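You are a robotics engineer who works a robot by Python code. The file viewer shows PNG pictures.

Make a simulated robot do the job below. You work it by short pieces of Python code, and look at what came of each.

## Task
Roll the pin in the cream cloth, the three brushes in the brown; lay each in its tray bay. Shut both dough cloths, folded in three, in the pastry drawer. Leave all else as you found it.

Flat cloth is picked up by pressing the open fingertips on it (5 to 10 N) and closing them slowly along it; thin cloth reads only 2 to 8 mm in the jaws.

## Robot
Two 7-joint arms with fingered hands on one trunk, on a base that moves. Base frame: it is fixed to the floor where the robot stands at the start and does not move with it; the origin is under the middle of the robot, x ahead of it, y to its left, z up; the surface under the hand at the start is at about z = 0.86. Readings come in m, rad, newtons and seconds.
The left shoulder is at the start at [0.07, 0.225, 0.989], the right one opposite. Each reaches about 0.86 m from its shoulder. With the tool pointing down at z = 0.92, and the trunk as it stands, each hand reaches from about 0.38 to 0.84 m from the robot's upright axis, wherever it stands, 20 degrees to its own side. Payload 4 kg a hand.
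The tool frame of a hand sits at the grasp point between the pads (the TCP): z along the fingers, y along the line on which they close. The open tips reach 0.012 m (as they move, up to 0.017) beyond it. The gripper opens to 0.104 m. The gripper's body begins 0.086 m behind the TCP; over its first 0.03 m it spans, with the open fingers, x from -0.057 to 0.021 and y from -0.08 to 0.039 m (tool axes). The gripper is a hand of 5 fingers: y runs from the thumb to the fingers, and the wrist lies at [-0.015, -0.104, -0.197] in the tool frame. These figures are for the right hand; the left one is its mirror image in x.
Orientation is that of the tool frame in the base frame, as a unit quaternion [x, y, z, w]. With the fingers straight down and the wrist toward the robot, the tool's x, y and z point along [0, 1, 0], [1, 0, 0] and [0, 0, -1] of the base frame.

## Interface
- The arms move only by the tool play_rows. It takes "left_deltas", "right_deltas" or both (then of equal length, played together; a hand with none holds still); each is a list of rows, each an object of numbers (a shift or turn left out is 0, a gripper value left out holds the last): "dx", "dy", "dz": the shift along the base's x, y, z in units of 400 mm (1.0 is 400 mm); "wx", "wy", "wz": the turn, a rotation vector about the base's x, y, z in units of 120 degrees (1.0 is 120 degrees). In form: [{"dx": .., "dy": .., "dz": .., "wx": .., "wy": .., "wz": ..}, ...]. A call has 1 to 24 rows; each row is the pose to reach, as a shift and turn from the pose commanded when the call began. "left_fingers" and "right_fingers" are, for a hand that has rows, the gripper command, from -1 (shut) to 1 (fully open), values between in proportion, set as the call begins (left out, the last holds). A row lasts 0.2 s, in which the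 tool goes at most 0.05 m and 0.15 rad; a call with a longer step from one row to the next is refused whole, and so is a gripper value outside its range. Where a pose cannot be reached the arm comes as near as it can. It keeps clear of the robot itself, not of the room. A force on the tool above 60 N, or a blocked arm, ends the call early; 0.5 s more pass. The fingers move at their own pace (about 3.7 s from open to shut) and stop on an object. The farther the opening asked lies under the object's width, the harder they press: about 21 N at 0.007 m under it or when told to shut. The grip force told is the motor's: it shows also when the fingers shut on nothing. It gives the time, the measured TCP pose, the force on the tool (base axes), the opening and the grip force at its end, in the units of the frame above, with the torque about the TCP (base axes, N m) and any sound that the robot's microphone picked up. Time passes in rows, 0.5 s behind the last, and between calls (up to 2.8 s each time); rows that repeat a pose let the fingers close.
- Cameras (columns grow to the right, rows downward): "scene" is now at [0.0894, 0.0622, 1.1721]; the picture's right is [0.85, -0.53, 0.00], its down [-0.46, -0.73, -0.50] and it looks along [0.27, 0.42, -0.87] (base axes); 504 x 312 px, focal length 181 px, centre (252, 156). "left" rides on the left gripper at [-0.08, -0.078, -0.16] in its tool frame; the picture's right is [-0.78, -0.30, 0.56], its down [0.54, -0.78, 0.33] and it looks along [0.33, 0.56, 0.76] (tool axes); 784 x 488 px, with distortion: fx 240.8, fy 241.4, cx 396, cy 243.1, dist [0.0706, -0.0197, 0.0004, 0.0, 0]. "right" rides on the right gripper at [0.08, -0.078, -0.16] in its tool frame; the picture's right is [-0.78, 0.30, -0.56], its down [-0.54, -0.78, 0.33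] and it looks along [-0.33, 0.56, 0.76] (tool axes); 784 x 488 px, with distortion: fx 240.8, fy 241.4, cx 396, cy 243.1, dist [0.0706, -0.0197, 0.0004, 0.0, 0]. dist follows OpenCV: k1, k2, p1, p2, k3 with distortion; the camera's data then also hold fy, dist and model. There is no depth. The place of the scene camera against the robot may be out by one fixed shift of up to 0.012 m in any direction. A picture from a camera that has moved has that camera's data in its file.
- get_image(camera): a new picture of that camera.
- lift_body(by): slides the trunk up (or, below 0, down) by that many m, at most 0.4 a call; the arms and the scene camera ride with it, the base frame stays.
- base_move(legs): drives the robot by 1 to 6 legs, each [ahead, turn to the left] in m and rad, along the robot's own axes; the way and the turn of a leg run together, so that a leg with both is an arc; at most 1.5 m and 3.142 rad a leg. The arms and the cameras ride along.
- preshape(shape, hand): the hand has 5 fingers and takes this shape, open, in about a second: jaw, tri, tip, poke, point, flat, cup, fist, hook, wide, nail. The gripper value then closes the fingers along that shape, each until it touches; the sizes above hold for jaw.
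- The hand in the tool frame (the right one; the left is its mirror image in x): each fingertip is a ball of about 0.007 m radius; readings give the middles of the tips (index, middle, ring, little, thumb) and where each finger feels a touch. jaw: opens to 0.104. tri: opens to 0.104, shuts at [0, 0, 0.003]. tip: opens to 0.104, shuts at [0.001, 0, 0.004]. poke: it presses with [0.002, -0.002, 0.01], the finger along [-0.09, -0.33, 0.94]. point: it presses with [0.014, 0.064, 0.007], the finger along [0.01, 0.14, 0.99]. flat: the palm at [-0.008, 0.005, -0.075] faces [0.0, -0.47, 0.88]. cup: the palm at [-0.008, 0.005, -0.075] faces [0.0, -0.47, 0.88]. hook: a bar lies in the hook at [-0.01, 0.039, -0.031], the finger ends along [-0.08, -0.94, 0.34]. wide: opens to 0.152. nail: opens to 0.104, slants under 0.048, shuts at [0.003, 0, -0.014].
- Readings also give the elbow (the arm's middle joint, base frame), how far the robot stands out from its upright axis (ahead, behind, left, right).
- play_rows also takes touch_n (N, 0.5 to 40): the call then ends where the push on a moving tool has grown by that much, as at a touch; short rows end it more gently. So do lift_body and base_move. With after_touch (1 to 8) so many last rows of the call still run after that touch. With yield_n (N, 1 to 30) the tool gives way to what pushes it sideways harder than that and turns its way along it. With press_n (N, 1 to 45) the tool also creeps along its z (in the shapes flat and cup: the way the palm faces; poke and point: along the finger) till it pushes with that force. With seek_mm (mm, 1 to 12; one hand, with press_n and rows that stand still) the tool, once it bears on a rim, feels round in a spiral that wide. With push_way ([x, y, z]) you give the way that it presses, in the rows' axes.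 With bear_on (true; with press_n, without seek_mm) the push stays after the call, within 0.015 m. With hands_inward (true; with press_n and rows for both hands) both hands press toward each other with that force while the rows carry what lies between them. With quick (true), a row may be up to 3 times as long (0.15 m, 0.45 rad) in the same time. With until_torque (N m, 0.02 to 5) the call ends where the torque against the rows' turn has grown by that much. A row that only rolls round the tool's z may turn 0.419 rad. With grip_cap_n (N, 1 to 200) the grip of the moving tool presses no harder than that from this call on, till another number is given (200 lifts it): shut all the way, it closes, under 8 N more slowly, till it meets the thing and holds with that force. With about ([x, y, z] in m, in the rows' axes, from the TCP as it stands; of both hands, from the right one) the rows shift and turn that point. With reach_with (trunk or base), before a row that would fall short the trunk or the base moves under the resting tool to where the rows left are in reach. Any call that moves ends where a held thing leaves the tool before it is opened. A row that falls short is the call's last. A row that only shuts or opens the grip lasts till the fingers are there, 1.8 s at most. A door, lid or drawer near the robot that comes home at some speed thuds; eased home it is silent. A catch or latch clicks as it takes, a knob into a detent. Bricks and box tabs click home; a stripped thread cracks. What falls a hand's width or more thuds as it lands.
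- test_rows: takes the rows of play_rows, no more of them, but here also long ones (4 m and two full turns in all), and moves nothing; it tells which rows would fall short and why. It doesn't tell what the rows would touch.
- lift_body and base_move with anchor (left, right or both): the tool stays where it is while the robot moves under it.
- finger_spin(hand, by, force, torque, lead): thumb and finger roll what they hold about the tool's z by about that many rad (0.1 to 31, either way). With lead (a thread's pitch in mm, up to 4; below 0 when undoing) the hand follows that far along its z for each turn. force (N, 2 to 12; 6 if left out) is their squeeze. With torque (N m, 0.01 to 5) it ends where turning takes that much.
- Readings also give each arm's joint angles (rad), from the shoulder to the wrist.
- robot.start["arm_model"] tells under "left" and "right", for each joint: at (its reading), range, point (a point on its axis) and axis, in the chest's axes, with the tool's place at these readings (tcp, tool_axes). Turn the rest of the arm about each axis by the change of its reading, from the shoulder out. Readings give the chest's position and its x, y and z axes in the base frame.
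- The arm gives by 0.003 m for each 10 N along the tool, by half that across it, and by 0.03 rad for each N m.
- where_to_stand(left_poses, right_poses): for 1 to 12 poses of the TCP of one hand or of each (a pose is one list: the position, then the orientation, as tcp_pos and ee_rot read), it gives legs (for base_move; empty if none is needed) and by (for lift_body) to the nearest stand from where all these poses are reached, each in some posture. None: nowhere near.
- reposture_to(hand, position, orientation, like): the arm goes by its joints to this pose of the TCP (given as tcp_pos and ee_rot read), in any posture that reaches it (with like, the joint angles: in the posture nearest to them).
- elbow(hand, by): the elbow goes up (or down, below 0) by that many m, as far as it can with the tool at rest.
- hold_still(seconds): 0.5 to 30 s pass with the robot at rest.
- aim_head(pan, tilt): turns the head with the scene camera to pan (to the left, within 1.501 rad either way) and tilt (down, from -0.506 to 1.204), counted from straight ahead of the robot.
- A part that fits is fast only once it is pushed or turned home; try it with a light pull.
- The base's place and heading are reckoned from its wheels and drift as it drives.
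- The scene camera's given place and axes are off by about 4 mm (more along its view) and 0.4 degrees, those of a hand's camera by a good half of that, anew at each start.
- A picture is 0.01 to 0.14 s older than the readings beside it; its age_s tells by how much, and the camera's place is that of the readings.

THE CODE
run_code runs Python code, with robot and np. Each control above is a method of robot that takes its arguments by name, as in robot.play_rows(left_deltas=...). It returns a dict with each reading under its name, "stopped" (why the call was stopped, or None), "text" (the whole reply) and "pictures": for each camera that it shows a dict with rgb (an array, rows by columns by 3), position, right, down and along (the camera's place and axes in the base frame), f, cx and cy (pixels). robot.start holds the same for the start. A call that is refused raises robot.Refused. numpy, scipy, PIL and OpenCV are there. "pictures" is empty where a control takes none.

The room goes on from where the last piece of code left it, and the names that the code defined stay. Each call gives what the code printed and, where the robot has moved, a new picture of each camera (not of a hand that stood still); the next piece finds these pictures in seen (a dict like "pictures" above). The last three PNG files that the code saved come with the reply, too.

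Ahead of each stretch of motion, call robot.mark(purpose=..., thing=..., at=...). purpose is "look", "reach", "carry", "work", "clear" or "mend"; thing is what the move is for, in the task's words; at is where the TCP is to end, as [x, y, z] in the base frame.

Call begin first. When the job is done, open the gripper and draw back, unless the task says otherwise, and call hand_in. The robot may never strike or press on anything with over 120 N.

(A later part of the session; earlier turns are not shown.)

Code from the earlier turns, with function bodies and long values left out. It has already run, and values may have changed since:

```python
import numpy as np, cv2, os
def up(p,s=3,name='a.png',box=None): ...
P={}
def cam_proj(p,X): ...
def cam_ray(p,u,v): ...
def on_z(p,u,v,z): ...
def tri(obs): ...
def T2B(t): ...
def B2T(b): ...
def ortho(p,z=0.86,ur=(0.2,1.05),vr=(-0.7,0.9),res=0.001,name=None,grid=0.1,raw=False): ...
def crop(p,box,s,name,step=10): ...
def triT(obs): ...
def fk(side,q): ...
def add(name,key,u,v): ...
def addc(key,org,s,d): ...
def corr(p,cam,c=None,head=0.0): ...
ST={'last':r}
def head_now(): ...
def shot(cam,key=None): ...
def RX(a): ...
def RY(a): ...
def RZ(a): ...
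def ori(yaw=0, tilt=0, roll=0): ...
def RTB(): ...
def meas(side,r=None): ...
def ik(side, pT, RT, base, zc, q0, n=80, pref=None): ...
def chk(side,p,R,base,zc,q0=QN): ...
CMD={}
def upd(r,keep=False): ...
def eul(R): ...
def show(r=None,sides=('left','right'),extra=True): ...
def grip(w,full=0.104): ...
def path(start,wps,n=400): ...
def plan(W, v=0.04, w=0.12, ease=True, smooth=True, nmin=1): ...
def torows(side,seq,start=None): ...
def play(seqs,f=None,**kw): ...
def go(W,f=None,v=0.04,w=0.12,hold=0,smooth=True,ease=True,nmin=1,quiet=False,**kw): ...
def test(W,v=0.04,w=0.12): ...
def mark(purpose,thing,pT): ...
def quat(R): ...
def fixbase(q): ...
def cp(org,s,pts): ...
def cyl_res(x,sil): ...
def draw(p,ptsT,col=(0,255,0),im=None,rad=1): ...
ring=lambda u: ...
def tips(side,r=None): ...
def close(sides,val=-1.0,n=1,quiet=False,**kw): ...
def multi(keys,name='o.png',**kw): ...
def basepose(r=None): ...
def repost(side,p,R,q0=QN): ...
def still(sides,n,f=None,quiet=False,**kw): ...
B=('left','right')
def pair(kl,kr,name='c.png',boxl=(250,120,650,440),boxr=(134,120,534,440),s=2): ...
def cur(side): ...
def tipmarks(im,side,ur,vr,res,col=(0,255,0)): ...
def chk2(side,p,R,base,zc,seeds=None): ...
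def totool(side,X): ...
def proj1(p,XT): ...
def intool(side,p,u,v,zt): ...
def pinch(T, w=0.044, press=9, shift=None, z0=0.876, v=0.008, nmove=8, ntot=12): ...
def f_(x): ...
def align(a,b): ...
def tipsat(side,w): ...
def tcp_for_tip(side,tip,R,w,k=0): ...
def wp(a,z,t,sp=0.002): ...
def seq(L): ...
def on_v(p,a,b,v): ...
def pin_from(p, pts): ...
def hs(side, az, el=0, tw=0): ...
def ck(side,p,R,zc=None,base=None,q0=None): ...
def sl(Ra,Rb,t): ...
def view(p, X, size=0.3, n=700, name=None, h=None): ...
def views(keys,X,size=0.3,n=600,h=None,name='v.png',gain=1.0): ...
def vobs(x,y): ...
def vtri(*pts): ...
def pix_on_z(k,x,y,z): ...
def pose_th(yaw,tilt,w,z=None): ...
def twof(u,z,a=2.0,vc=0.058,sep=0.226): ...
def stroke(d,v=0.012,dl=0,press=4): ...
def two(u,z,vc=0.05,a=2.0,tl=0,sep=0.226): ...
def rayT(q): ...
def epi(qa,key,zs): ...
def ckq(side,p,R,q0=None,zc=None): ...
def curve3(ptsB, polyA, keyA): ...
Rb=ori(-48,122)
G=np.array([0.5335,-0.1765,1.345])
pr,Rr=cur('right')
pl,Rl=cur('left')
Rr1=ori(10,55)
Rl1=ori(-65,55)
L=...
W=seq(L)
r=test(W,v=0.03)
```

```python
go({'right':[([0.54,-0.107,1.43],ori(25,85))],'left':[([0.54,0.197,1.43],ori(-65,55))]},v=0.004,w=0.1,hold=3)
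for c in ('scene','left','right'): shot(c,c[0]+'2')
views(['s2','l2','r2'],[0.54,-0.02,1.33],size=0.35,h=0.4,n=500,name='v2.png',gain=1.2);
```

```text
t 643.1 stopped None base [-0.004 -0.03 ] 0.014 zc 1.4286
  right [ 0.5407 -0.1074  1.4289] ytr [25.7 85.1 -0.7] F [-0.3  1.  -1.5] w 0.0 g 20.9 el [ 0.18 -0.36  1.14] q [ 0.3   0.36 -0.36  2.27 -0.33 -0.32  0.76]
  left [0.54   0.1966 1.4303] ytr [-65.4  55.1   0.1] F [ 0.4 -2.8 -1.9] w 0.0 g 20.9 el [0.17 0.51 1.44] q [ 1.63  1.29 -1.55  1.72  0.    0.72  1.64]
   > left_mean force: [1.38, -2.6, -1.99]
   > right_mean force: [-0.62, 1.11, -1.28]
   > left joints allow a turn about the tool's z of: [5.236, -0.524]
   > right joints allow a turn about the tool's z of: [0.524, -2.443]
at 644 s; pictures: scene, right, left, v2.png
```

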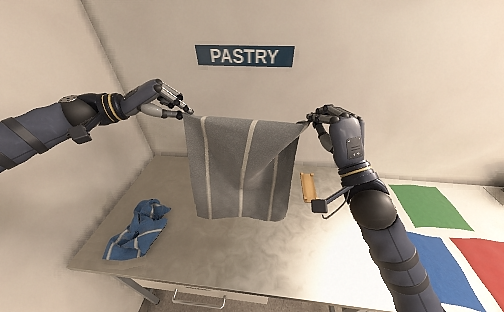

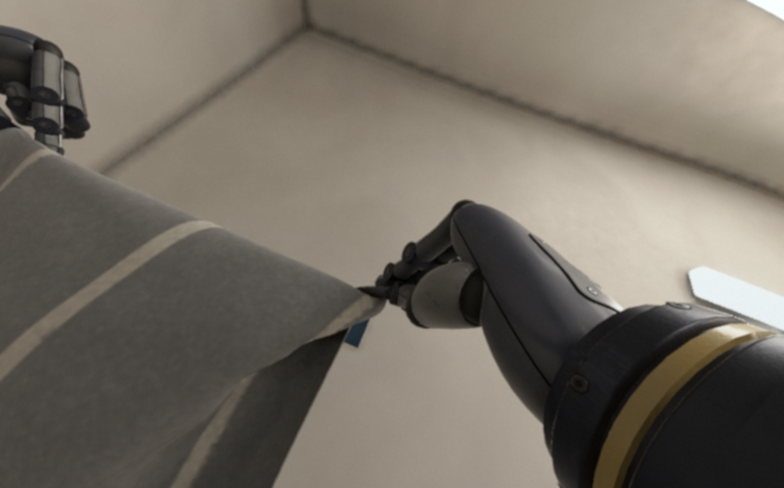

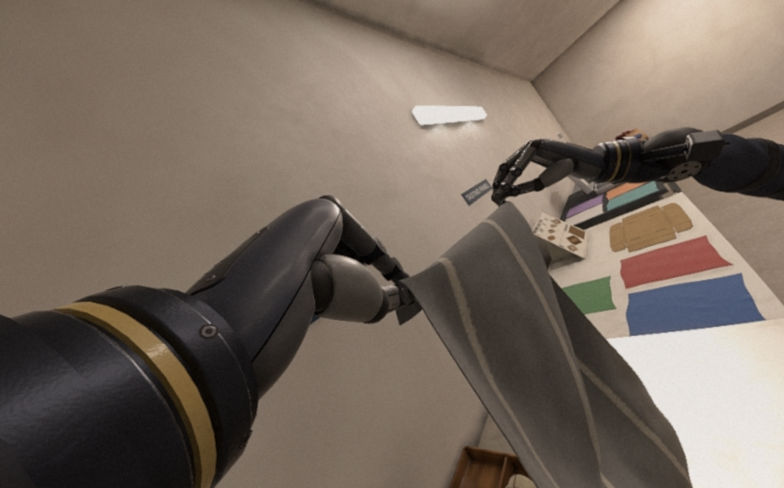

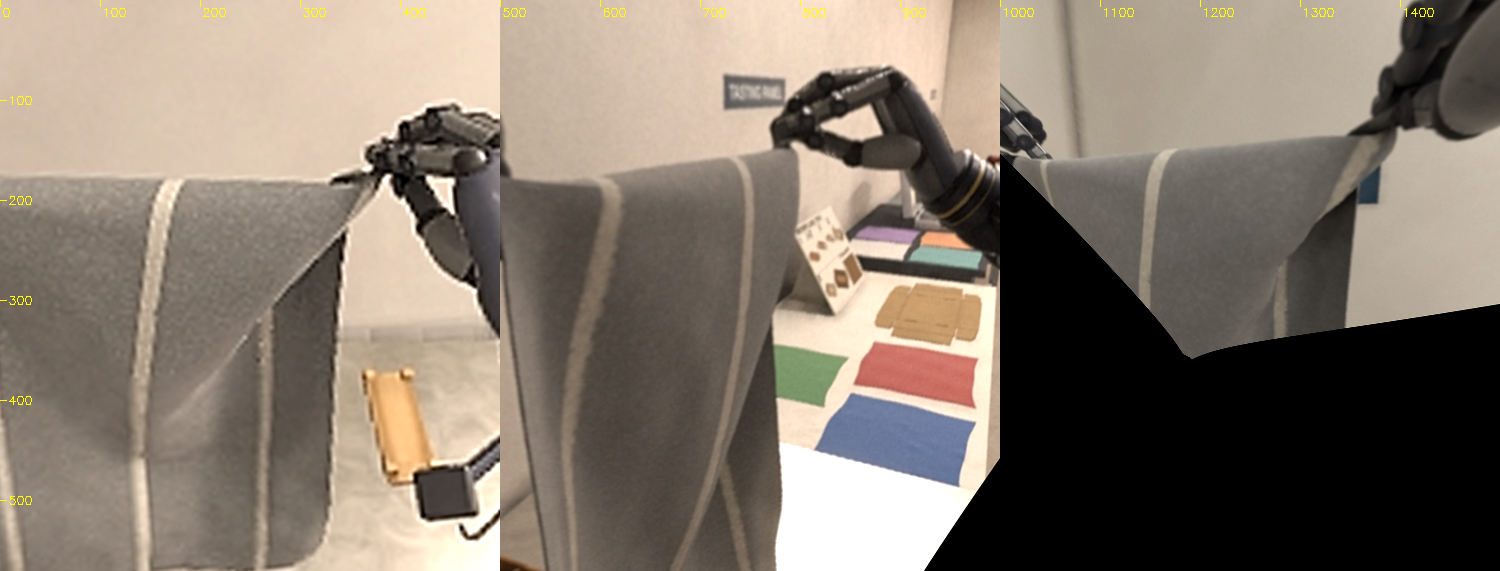

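```python
mark('carry','grey dough cloth',[0.68,-0.21,0.895])
upd(robot.base_move(legs=[[-0.14,0]])); upd(robot.hold_still(seconds=0.5)); CMD.clear(); show()
def gp(u,z,vc=-0.06,tr=80,tl=55,yr=30,yl=-62,sep=0.302): return {'left':([u,vc+sep/2,z],ori(yl,tl)),'right':([u,vc-sep/2,z],ori(yr,tr))}
W=seq([gp(0.34,1.42,vc=0.0),gp(0.295,1.39)]); r=test(W)
b=basepose()
for u_,z_,tr in ((0.30,1.24,80),(0.45,1.12,70),(0.6,0.97,55),(0.68,0.895,45)):
    g=gp(u_,z_,tr=tr,tl=45)
    for s in B: ck(s,*g[s],zc=1.2)
```

```text
t 645.8 stopped None base [-0.141 -0.028] 0.015 zc 1.4286
  left [0.4007 0.1966 1.4296] ytr [-65.4  55.   -0. ] F [ 0.4 -2.5 -0.7] w 0.0 g 20.6 el [0.03 0.51 1.44] q [ 1.63  1.29 -1.55  1.72  0.    0.72  1.64]
  right [ 0.4016 -0.1072  1.4289] ytr [25.3 85.  -0.2] F [-1.5 -1.2 -0.4] w 0.0 g 20.9 el [ 0.04 -0.36  1.14] q [ 0.3   0.36 -0.36  2.27 -0.33 -0.33  0.76]
   > left_mean force: [2.19, -2.32, -0.69]
   > right_mean force: [-0.55, -1.59, -1.66]
TEST 5 right hand would fall short: row 4, 5 (row 4: joint 4 at its end (1 is at the shoulder); short by 0.038 m and 0.0 rad; the last pose is in reach with the trunk moved by -0.25 m; with reach_with the robot looks for a place from which the rows are in reach)
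left fingertips at the last pose, as now bent (base frame): [[0.251, 0.175, 1.392], [0.218, 0.221, 1.423], [0.224, 0.237, 1.425], [0.229, 0.249, 1.427], [0.247, 0.182, 1.381]]
right fingertips at the last pose, as now bent (base frame): [[0.343, -0.096, 1.392], [0.358, -0.108, 1.392], [0.367, -0.123, 1.391], [0.37, -0.141, 1.395], [0.349, -0.105, 1.391]]
left [0.3   0.091 1.24 ] q [ 1.93  1.32 -1.58  2.23 -0.84  0.39  2.7 ] err 0.0 0.0 el [0.01 0.51 1.23] m 0.29
right [ 0.3   -0.211  1.24 ] q [-0.08  0.86  0.22  2.48  0.19 -0.32  0.89] err 0.067 0.128 el [-0.06 -0.5   0.99] m 0.03
left [0.45  0.091 1.12 ] q [ 1.56  1.01 -1.6   1.72 -0.29  0.4   1.81] err 0.0 0.0 el [0.11 0.47 1.2 ] m 0.79
right [ 0.45  -0.211  1.12 ] q [ 0.28  0.83 -0.3   2.07  0.07 -0.12  0.85] err 0.0 0.0 el [ 0.02 -0.49  0.99] m 0.44
left [0.6   0.091 0.97 ] q [ 1.21  0.45 -1.3   0.68 -0.32  0.87  1.45] err 0.0 0.0 el [0.21 0.33 1.1 ] m 0.64
right [ 0.6   -0.211  0.97 ] q [ 0.77  0.69 -0.86  1.32  0.08  0.12  0.9 ] err 0.0 0.0 el [ 0.13 -0.45  1.02] m 1.1
left [0.68  0.091 0.895] q [ 1.22  0.14 -1.52  0.06 -0.03  1.11  1.25] err 0.066 0.042 el [0.24 0.23 1.09] m 0.03
right [ 0.68  -0.211  0.895] q [ 1.06  0.4  -1.16  0.59 -0.08  0.38  1.15] err 0.0 0.0 el [ 0.21 -0.36  1.06] m 0.55
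at 646 s; pictures: scene, right, left
```

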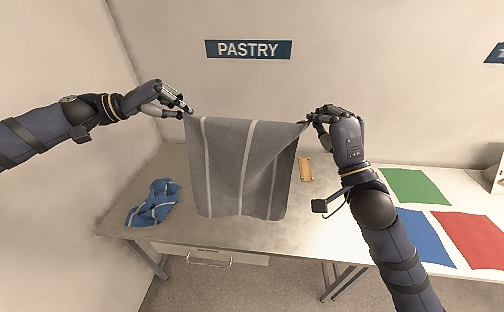

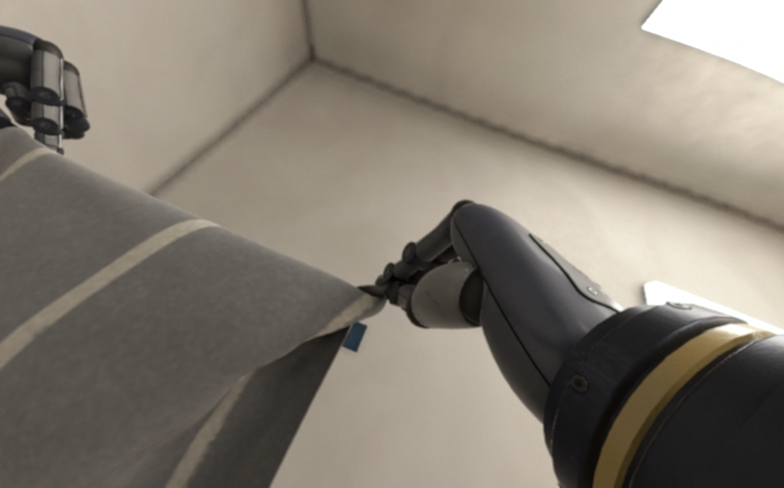

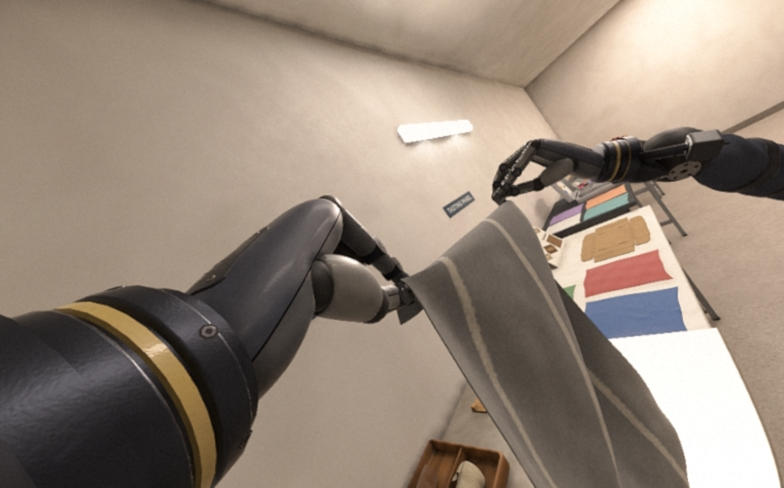

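```python
W=seq([gp(0.35,1.42,vc=0.0,yr=50,tr=75),gp(0.298,1.42,yr=68,tr=70)]); r=test(W)
for u_,z_,tr,yr,yl in ((0.30,1.22,70,68,-62),(0.45,1.12,65,50,-55),(0.6,0.97,55,40,-40),(0.675,0.895,45,30,-30)):
    g=gp(u_,z_,tr=tr,tl=45,yr=yr,yl=yl)
    for s in B: ck(s,*g[s],zc=1.22)
```

```text
TEST 8 every row is in reach
left fingertips at the last pose, as now bent (base frame): [[0.254, 0.176, 1.422], [0.221, 0.222, 1.453], [0.227, 0.238, 1.455], [0.232, 0.25, 1.457], [0.25, 0.183, 1.411]]
right fingertips at the last pose, as now bent (base frame): [[0.341, -0.099, 1.421], [0.36, -0.1, 1.421], [0.377, -0.105, 1.421], [0.391, -0.117, 1.427], [0.351, -0.102, 1.421]]
left [0.3   0.091 1.22 ] q [ 1.84  1.35 -1.62  2.26 -0.81  0.32  2.56] err 0.0 0.0 el [0.01 0.52 1.24] m 0.25
right [ 0.3   -0.211  1.22 ] q [ 0.25  1.48 -0.3   2.13  0.4   0.65  1.16] err 0.0 0.0 el [-0.04 -0.58  1.19] m 0.38
left [0.45  0.091 1.12 ] q [ 1.61  1.04 -1.73  1.83 -0.1   0.19  1.63] err 0.0 0.0 el [0.11 0.47 1.22] m 0.69
right [ 0.45  -0.211  1.12 ] q [ 0.67  1.11 -0.78  1.82  0.18  0.35  1.07] err 0.0 0.0 el [ 0.05 -0.54  1.11] m 0.7
left [0.6   0.091 0.97 ] q [ 1.14  0.62 -1.39  1.18  0.1   0.17  1.14] err 0.0 0.0 el [0.18 0.38 1.11] m 1.03
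right [ 0.6   -0.211  0.97 ] q [ 0.87  0.68 -0.99  1.1  -0.05  0.42  1.09] err 0.0 0.0 el [ 0.15 -0.44  1.06] m 1.07
left [0.675 0.091 0.895] q [ 1.04  0.24 -1.15  0.52  0.01  0.33  1.  ] err 0.0 0.0 el [0.21 0.26 1.06] m 0.49
right [ 0.675 -0.211  0.895] q [ 1.02  0.37 -1.09  0.54 -0.12  0.42  1.11] err 0.0 0.0 el [ 0.21 -0.35  1.06] m 0.5
at 649 s; pictures: scene
```

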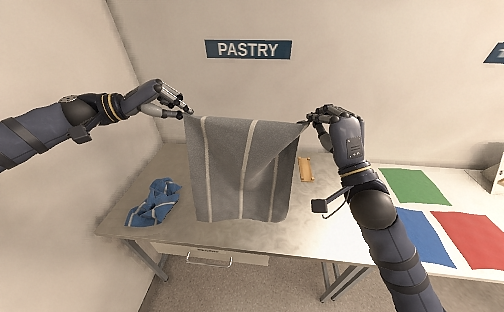

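```python
go(W,v=0.03,quiet=True)
upd(robot.lift_body(by=-0.2)); CMD.clear()
upd(robot.aim_head(pan=-0.05,tilt=0.85)); show()
for c in ('scene','left','right'): shot(c,c[0]+'1')
views(['s1','l1','r1'],[0.30,-0.06,0.95],size=0.5,h=0.5,n=500,name='v2.png',gain=1.2);
```

```text
t 656.1 stopped None base [-0.141 -0.028] 0.015 zc 1.2281
  left [0.296  0.0904 1.221 ] ytr [-61.8  55.1  -0.1] F [ 0.9 -3.7  0.9] w 0.0 g 20.4 el [-0.01  0.52  1.23] q [ 1.63  1.4  -1.56  2.31  0.01  0.18  1.62]
  right [ 0.2962 -0.2108  1.2211] ytr [67.7 70.1  0.3] F [-1.5  2.2 -1.1] w 0.0 g 20.6 el [-0.04 -0.58  1.18] q [ 0.1   1.43 -0.15  2.13  0.31  0.64  1.22]
at 656 s; pictures: scene, right, left, v2.png
```

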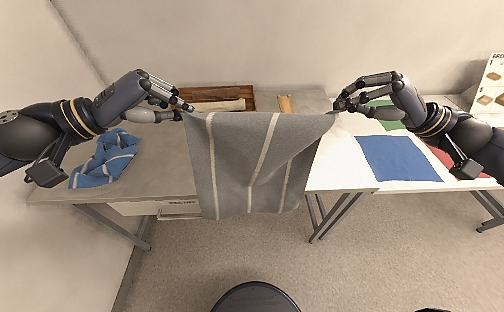

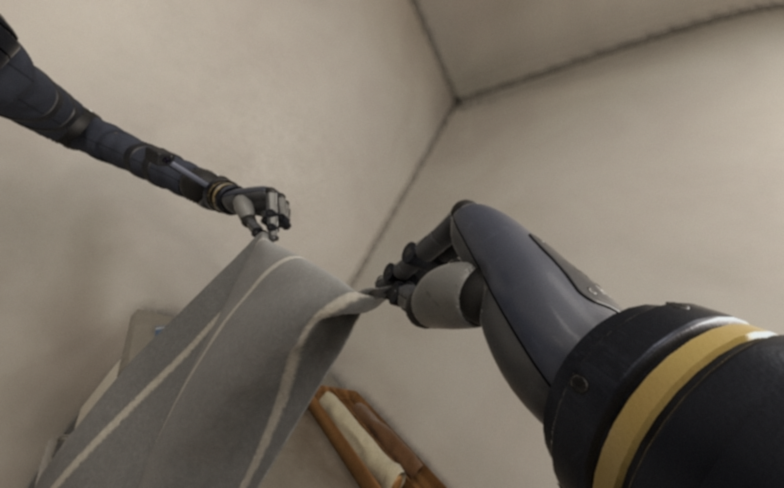

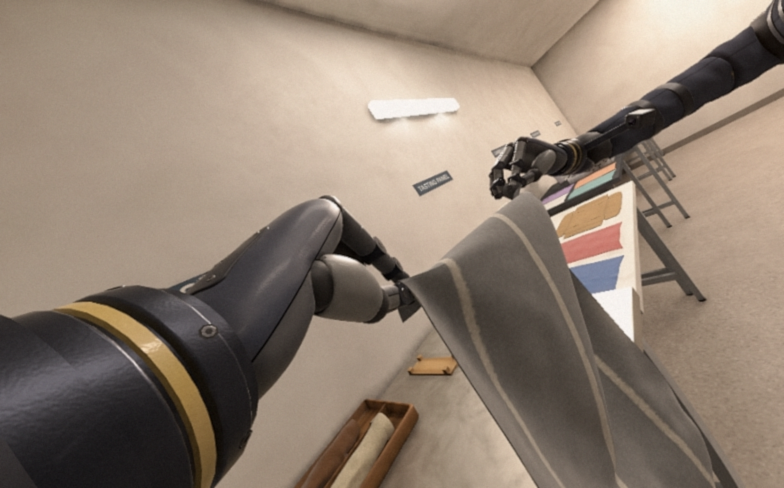

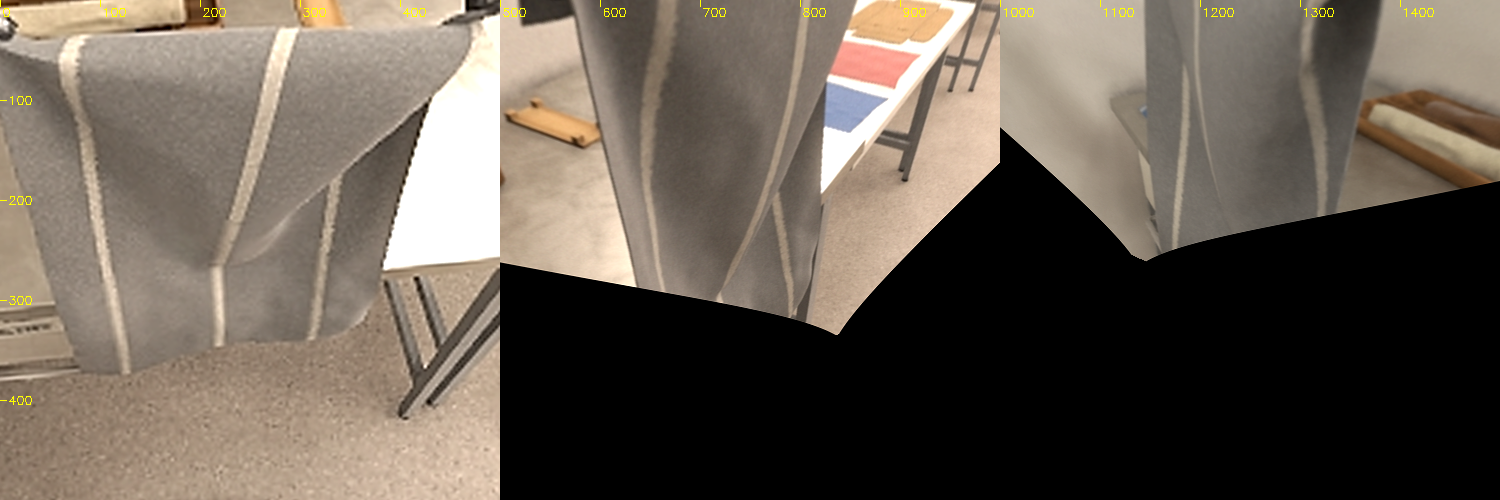

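```python
W=seq([gp(0.35,1.21,tr=68,tl=52,yr=62,yl=-60),gp(0.46,1.115,tr=65,tl=48,yr=50,yl=-52),gp(0.585,0.985,tr=55,tl=45,yr=40,yl=-40),gp(0.645,0.915,tr=47,tl=45,yr=32,yl=-32)])
go(W,v=0.028,hold=1)
for c in ('scene','left','right'): shot(c,c[0]+'1')
multi(['s1'],z=0.862,ur=(0.2,0.78),vr=(-0.35,0.25),res=0.0007,grid=0.05,name='o.png');
```

```text
t 660.4 stopped None base [-0.141 -0.028] 0.015 zc 1.2281
  left [0.6452 0.0917 0.9151] ytr [-32.2  45.   -0.1] F [ 1.7 -2.6 -0.4] w 0.0 g 21.3 el [0.19 0.31 1.06] q [ 0.97  0.38 -1.11  0.82 -0.17  0.22  1.16]
  right [ 0.6445 -0.2106  0.9146] ytr [32.1 47.1  0.1] F [-0.8  0.9 -0.8] w 0.0 g 21.1 el [ 0.17 -0.39  1.05] q [ 0.9   0.48 -0.94  0.81 -0.31  0.36  1.22]
   > left joints allow a turn about the tool's z of: [0.524, -2.618]
   > right joints allow a turn about the tool's z of: [2.793, -0.524]
at 661 s; pictures: scene, right, left, o.png
```

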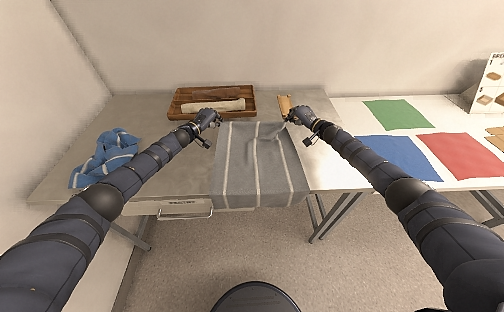

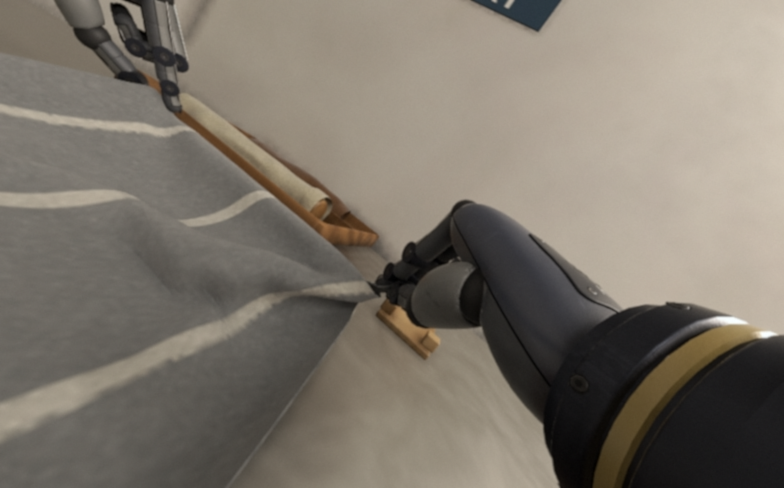

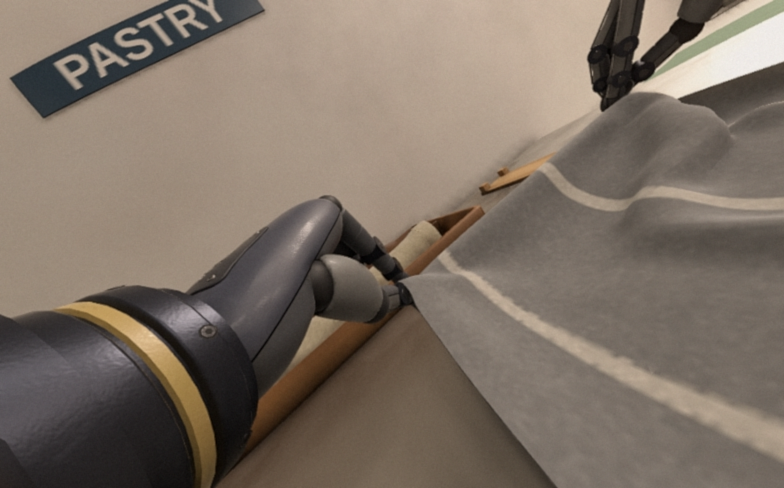

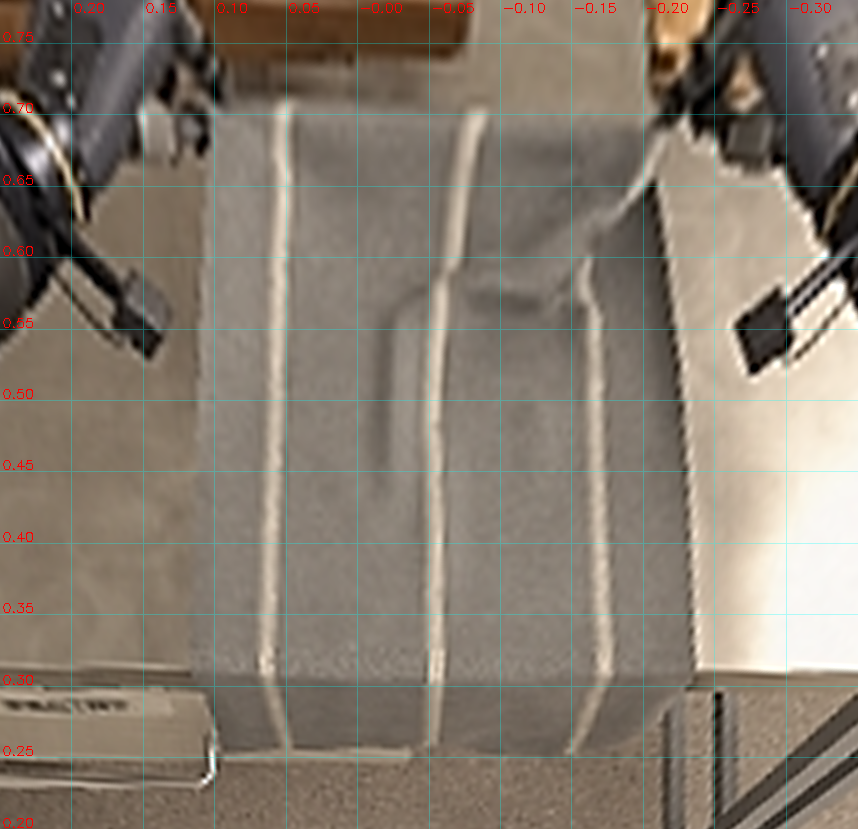

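```python
go({'left':[([0.68,0.0917,0.945],ori(-32,45))],'right':[([0.672,-0.21,0.93],ori(32,47))]},v=0.015,hold=1)
for c in ('scene','left','right'): shot(c,c[0]+'1')
multi(['s1'],z=0.862,ur=(0.2,0.78),vr=(-0.35,0.25),res=0.0007,grid=0.05,name='o.png');
crop(P['s1'],(195,170,330,225),8,'c.png',step=10);
```

```text
t 662.6 stopped None base [-0.141 -0.028] 0.015 zc 1.2281
  left [0.6805 0.0914 0.9446] ytr [-32.2  44.9   0.5] F [ 1.7 -2.4 -1.5] w 0.0 g 20.5 el [0.21 0.28 1.09] q [ 1.11  0.29 -1.19  0.61 -0.16  0.29  1.23]
  right [ 0.673  -0.21    0.9309] ytr [32.1 47.2 -0.1] F [-1.3 -0.3 -1.7] w 0.0 g 21.3 el [ 0.2  -0.36  1.07] q [ 1.01  0.39 -0.97  0.6  -0.32  0.45  1.23]
   > left joints allow a turn about the tool's z of: [0.175, -2.094]
   > right joints allow a turn about the tool's z of: [2.443, -0.175]
at 663 s; pictures: scene, right, left, o.png, c.png
```

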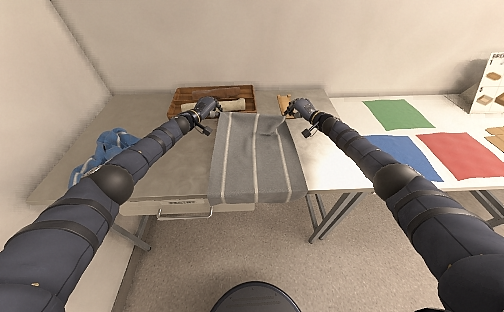

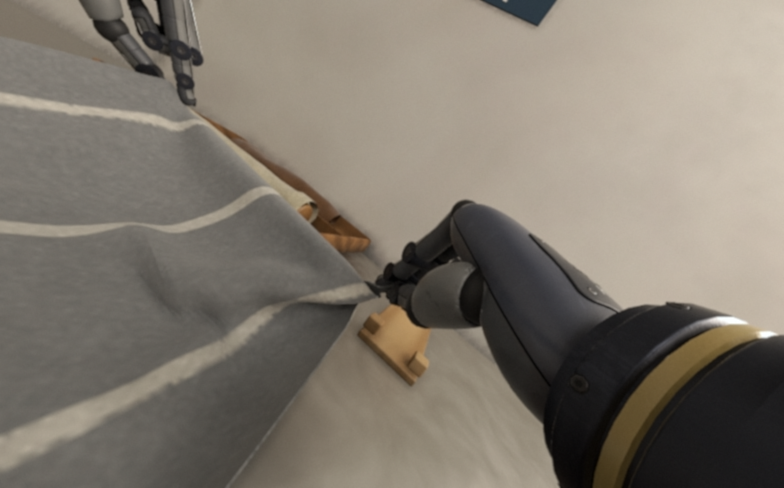

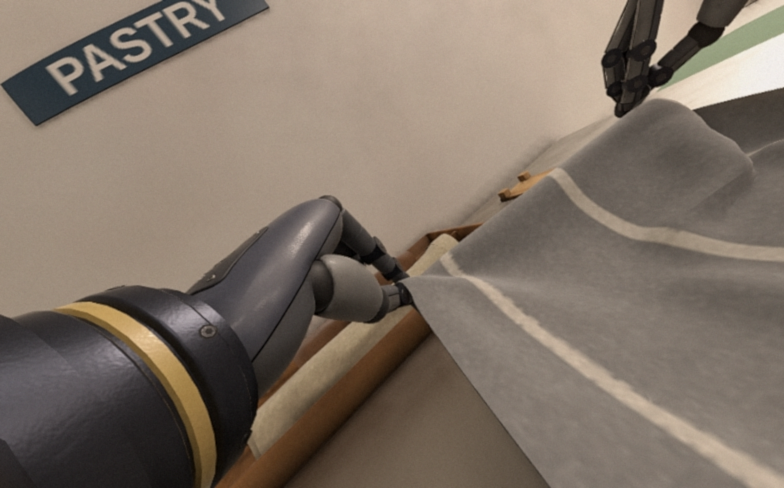

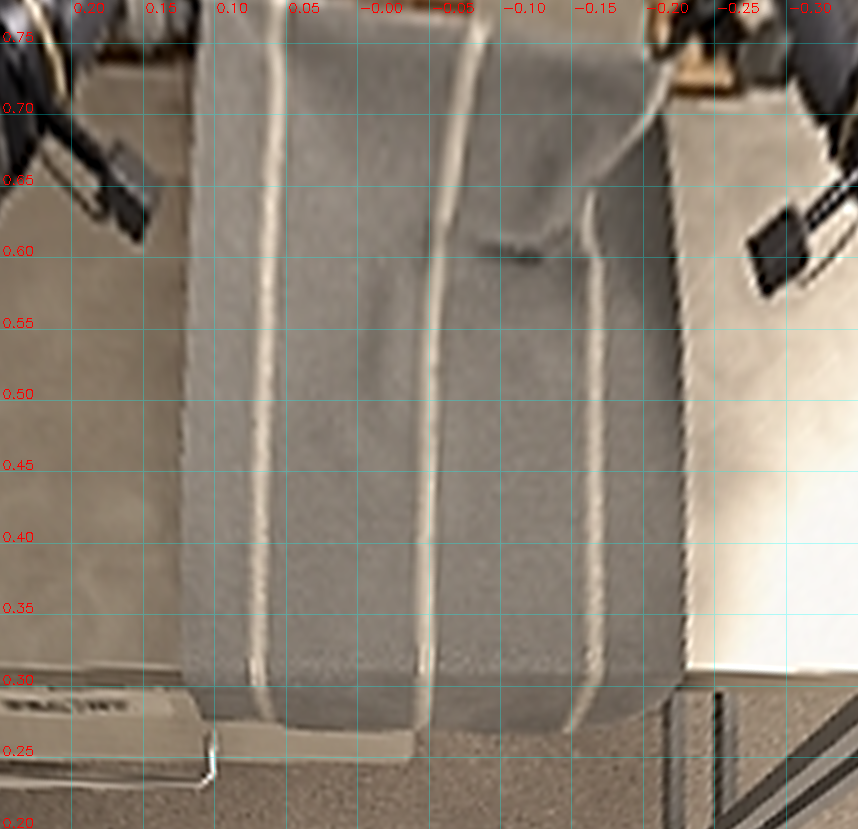

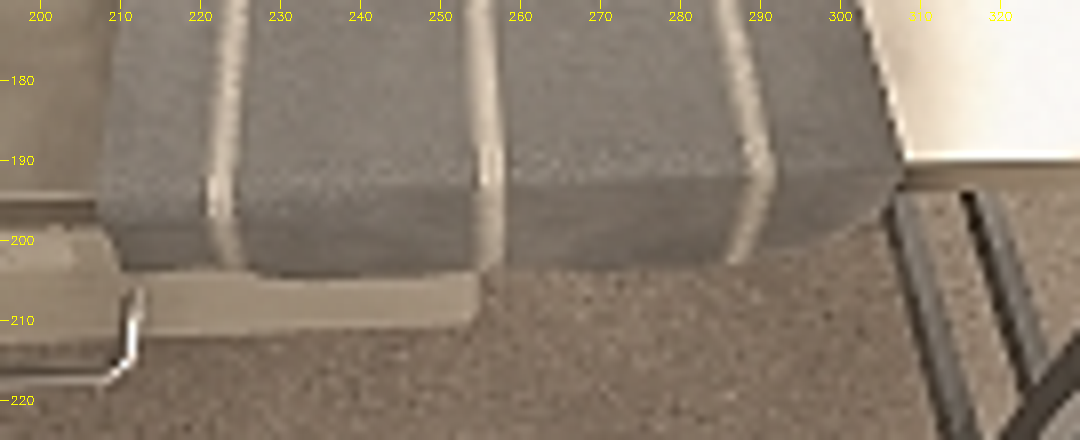

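```python
go({'left':[([0.68,0.0917,0.985],ori(-32,45))],'right':[([0.678,-0.21,0.98],ori(32,47))]},v=0.015,hold=1,quiet=True)
for c in ('scene',): shot(c,c[0]+'1')
multi(['s1'],z=0.862,ur=(0.2,0.6),vr=(-0.35,0.25),res=0.0007,grid=0.05,name='o.png');
crop(P['s1'],(195,170,330,225),8,'c.png',step=10);
```

```text
at 667 s; pictures: scene, right, left, o.png, c.png
```

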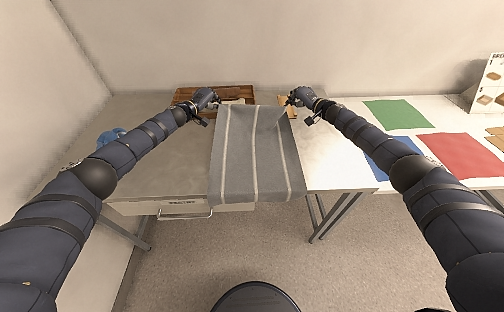

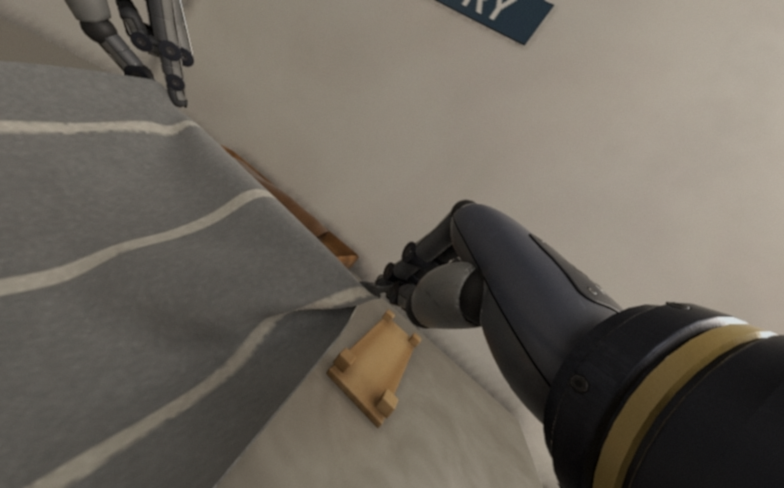

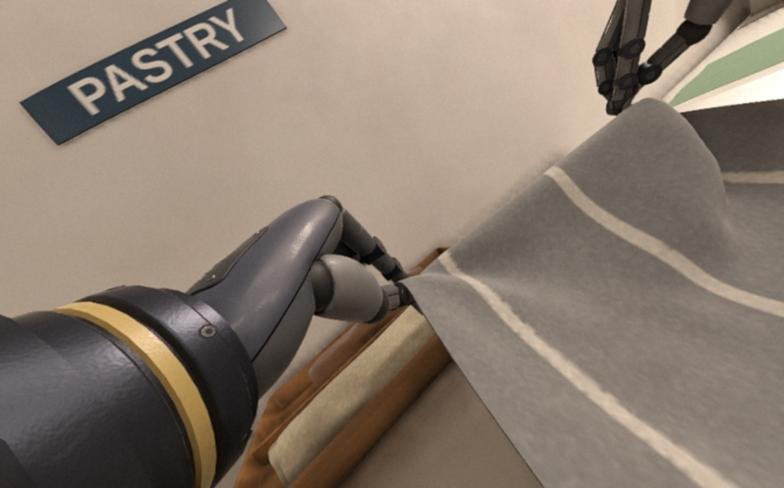

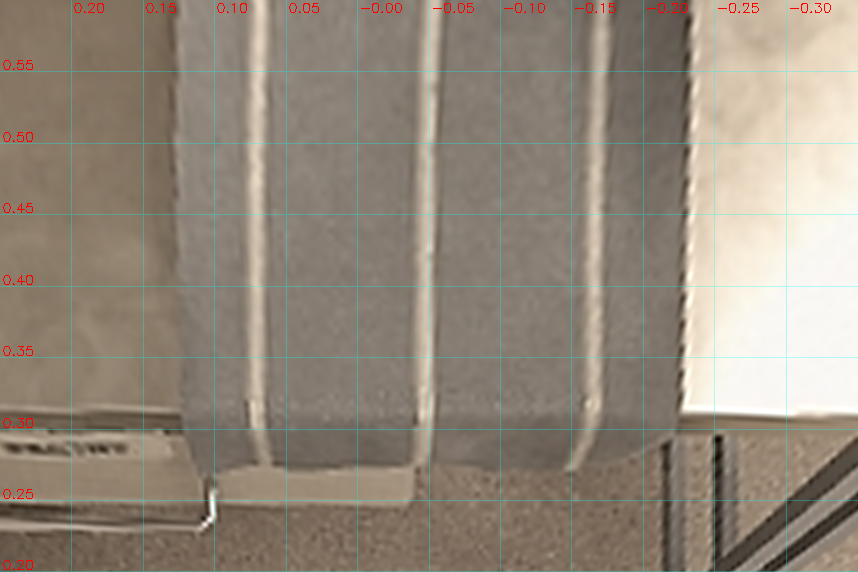

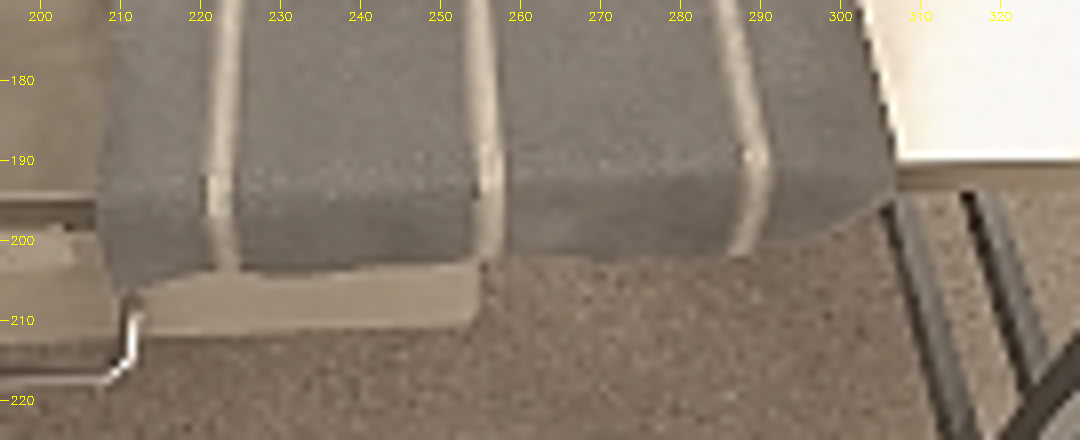

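```python
go({'left':[([0.685,0.0917,1.002],ori(-32,45))],'right':[([0.685,-0.21,0.998],ori(32,47))]},v=0.012,hold=1,quiet=True)
shot('scene','s0')
go({'left':[([0.655,0.0917,0.96],ori(-32,42)),([0.60,0.0917,0.905],ori(-32,35))],'right':[([0.655,-0.21,0.96],ori(32,44)),([0.60,-0.205,0.905],ori(32,35))]},v=0.022,quiet=True)
mark('clear','grey dough cloth',[0.45,-0.28,1.0])
close(B,grip(0.035),quiet=True)
go({'left':[([0.59,0.12,0.95],ori(-32,35)),([0.45,0.18,1.0],ori(-25,45))],'right':[([0.59,-0.235,0.95],ori(32,35)),([0.45,-0.29,1.0],ori(25,45))]},v=0.04)
for c in ('scene','left','right'): shot(c,c[0]+'1')
multi(['s1'],z=0.862,ur=(0.2,0.78),vr=(-0.35,0.25),res=0.0007,grid=0.05,name='o.png');
crop(P['s1'],(195,170,330,225),8,'c.png',step=10);
```

```text
t 674.6 stopped None base [-0.141 -0.028] 0.015 zc 1.2282
  left [0.4504 0.1793 1.    ] ytr [-25.3  44.9   0.4] F [ 0.6 -3.5 -0.2] w 0.0355 g 0.1 el [0.04 0.49 1.12] q [ 0.8   1.13 -1.18  1.98 -0.44 -0.37  1.65]
  right [ 0.4502 -0.29    1.0003] ytr [25.2 44.8 -0.4] F [-1.2 -0.1 -0.3] w 0.0363 g 0.0 el [ 0.01 -0.56  1.13] q [ 0.56  1.25 -0.92  1.93 -0.62 -0.2   1.85]
   > left joints allow a turn about the tool's z of: [4.887, -2.618]
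   > right joints allow a turn about the tool's z of: [2.793, -4.712]
at 675 s; pictures: scene, right, left, o.png, c.png
```

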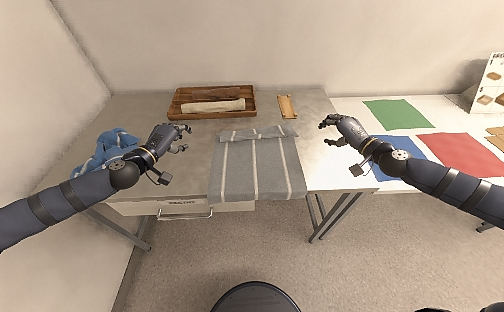

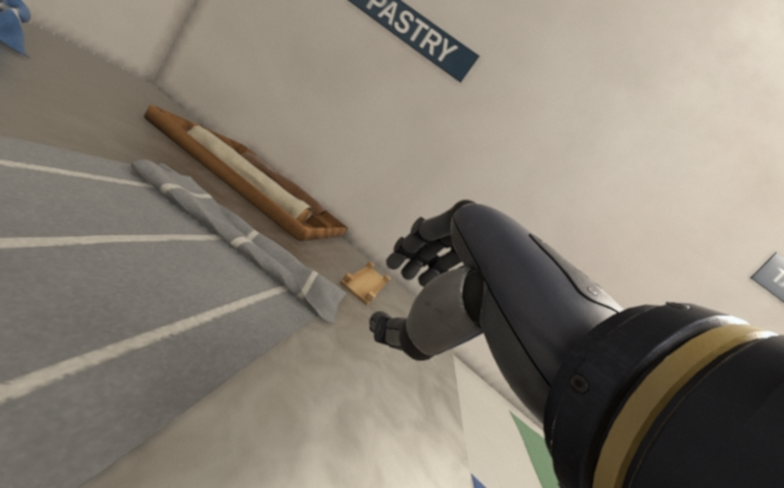

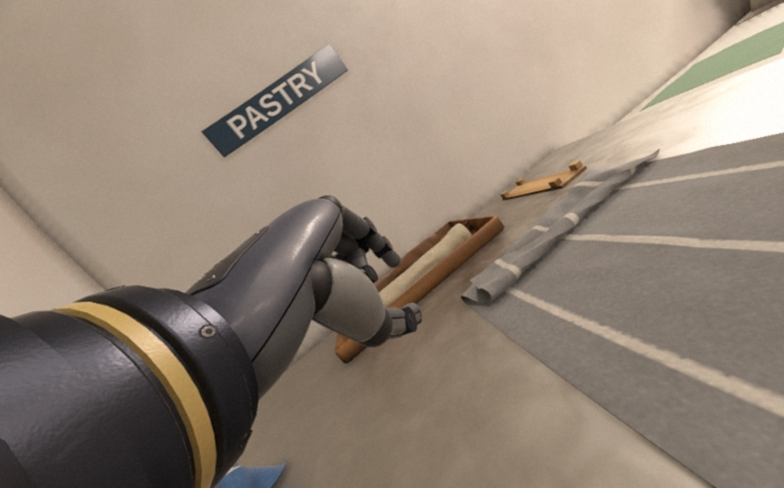

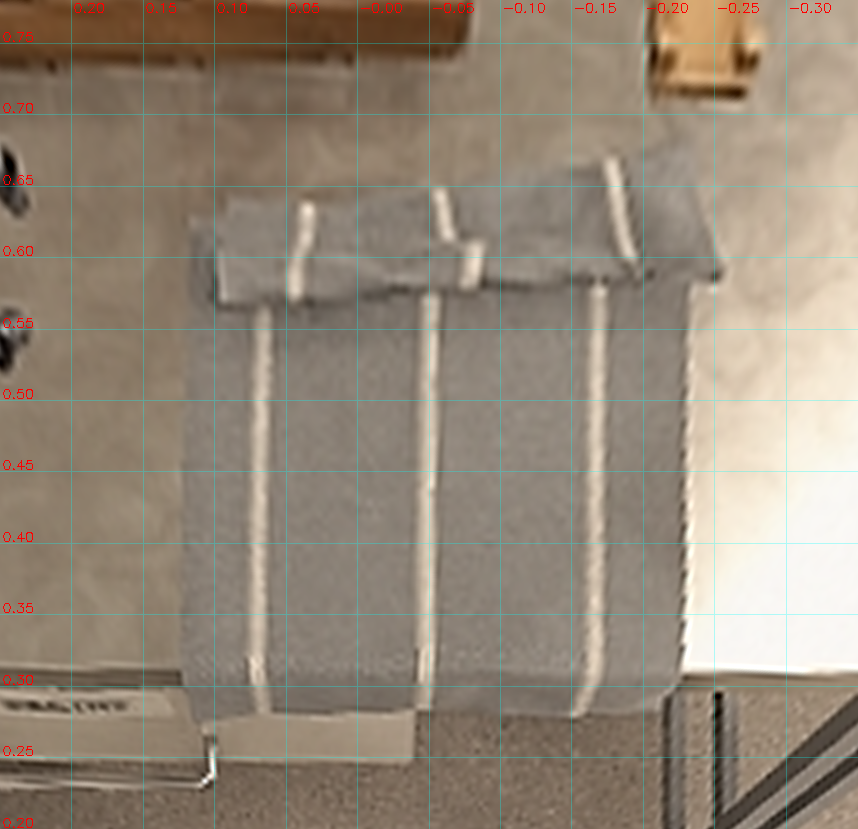

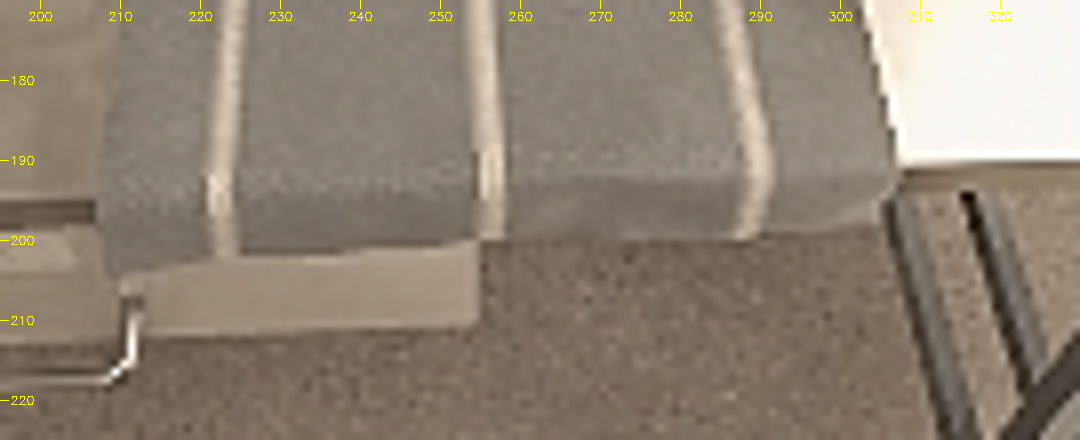

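```python
upd(robot.preshape(shape='jaw',hand='left'))
Rl=ori(-15,78); Rr=ori(15,78)
W={'left':[([0.30,0.14,0.95],ori(-20,60)),([0.235,0.11,0.86],Rl)],'right':[([0.30,-0.24,0.95],ori(20,60)),([0.235,-0.205,0.86],Rr)]}
r=test({s:W[s]+[(np.array(W[s][-1][0])+[0.05,0,-0.01],W[s][-1][1])] for s in B})
if 'every row is in reach' in r['text']:
    mark('reach','grey dough cloth',[0.29,-0.195,0.85])
    go(W,v=0.035,f={s:grip(0.045) for s in B},hold=2)
    for c in ('scene','left','right'): shot(c,c[0]+'1')
    views(['s1','l1'],[0.29,0.08,0.85],size=0.16,h=0.14,n=600,name='v.png',gain=1.4);
```

```text
TEST 10 every row is in reach
left fingertips at the last pose, as now bent (base frame): [[0.249, 0.192, 0.906], [0.25, 0.208, 0.904], [0.245, 0.224, 0.901], [0.226, 0.24, 0.899], [0.224, 0.195, 0.792]]
right fingertips at the last pose, as now bent (base frame): [[0.34, -0.091, 0.874], [0.35, -0.106, 0.873], [0.356, -0.121, 0.875], [0.354, -0.14, 0.879], [0.334, -0.103, 0.824]]
t 678.9 stopped None base [-0.141 -0.028] 0.015 zc 1.2285
  left [0.2357 0.1101 0.8602] ytr [-15.2  78.1   0.4] F [ 2.4 -4.4 -0.3] w 0.0456 g 0.1 el [-0.07  0.41  0.98] q [ 0.03  0.76 -1.27  1.74 -2.02 -1.33  2.36]
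  right [ 0.2344 -0.2049  0.8607] ytr [15.3 78.  -0.3] F [-0.9 -1.5 -1.9] w 0.0445 g 0.0 el [-0.12 -0.47  0.99] q [-0.25  0.78 -0.9   1.75 -2.19 -1.22  2.54]
   > left_mean force: [3.89, -3.5, -0.7]
   > right_mean force: [-0.37, -1.75, -1.97]
   > left joints allow a turn about the tool's z of: [1.745, -1.396]
   > right joints allow a turn about the tool's z of: [1.222, -2.793]
at 679 s; pictures: scene, right, left, v.png
```

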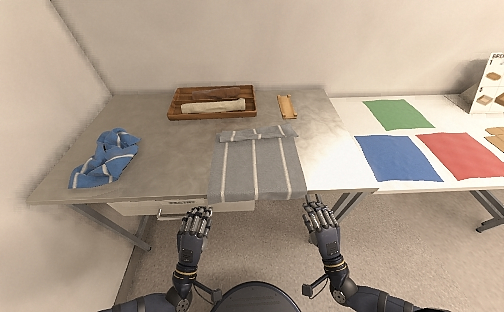

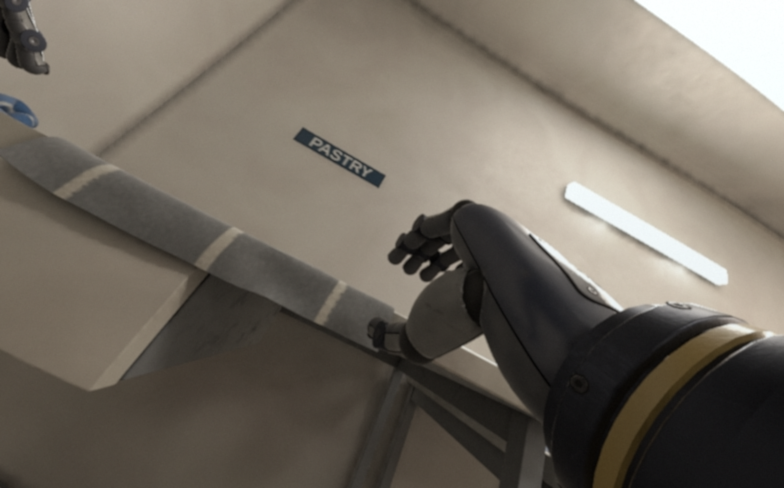

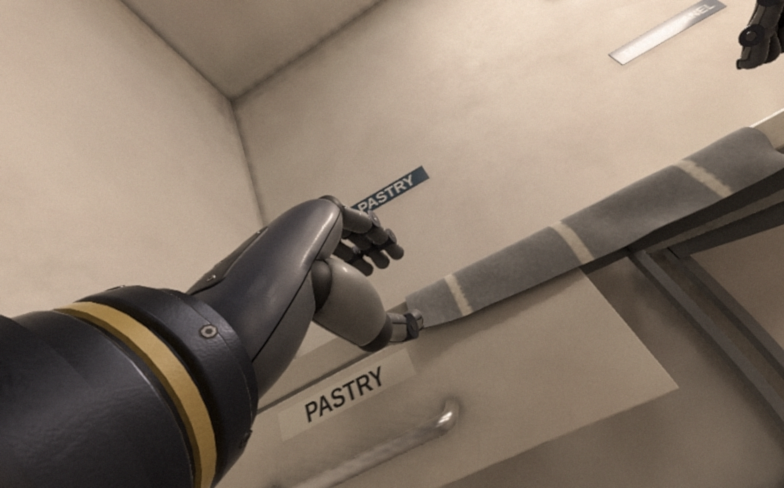

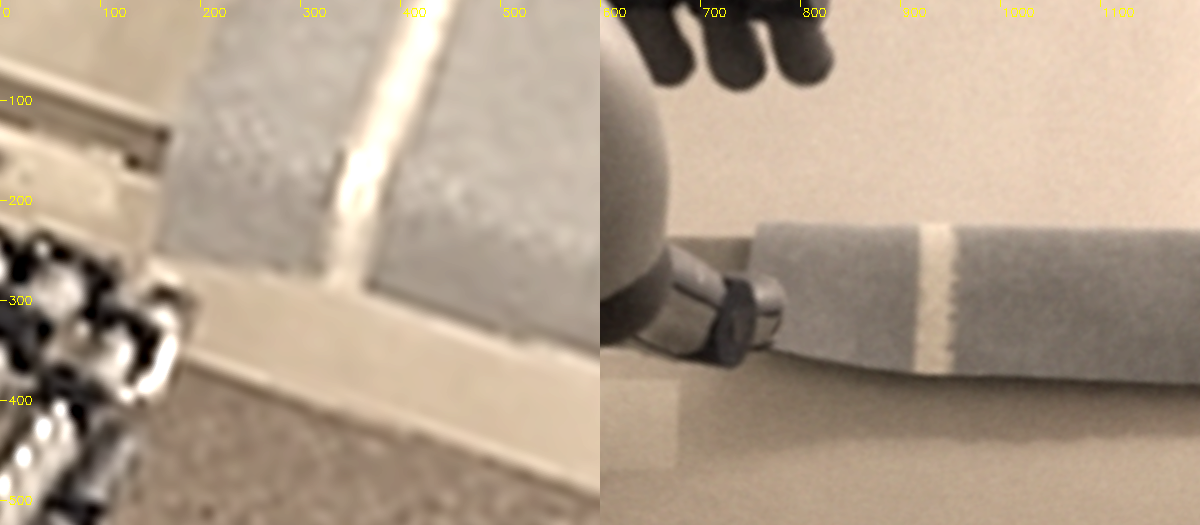

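```python
print('left stripe end',vtri((345,288),(933,373)))
print('left corner',vtri((152,257),(755,345)))
views(['s1','l1','r1'],[0.29,-0.18,0.84],size=0.16,h=0.14,n=520,name='v.png',gain=1.4);
```

```text
left stripe end (array([0.3013, 0.0708, 0.8208]), array([0.1, 0.3]))
left corner (array([0.2896, 0.1206, 0.8283]), array([0.7, 2.5]))
at 679 s; pictures: v.png
```

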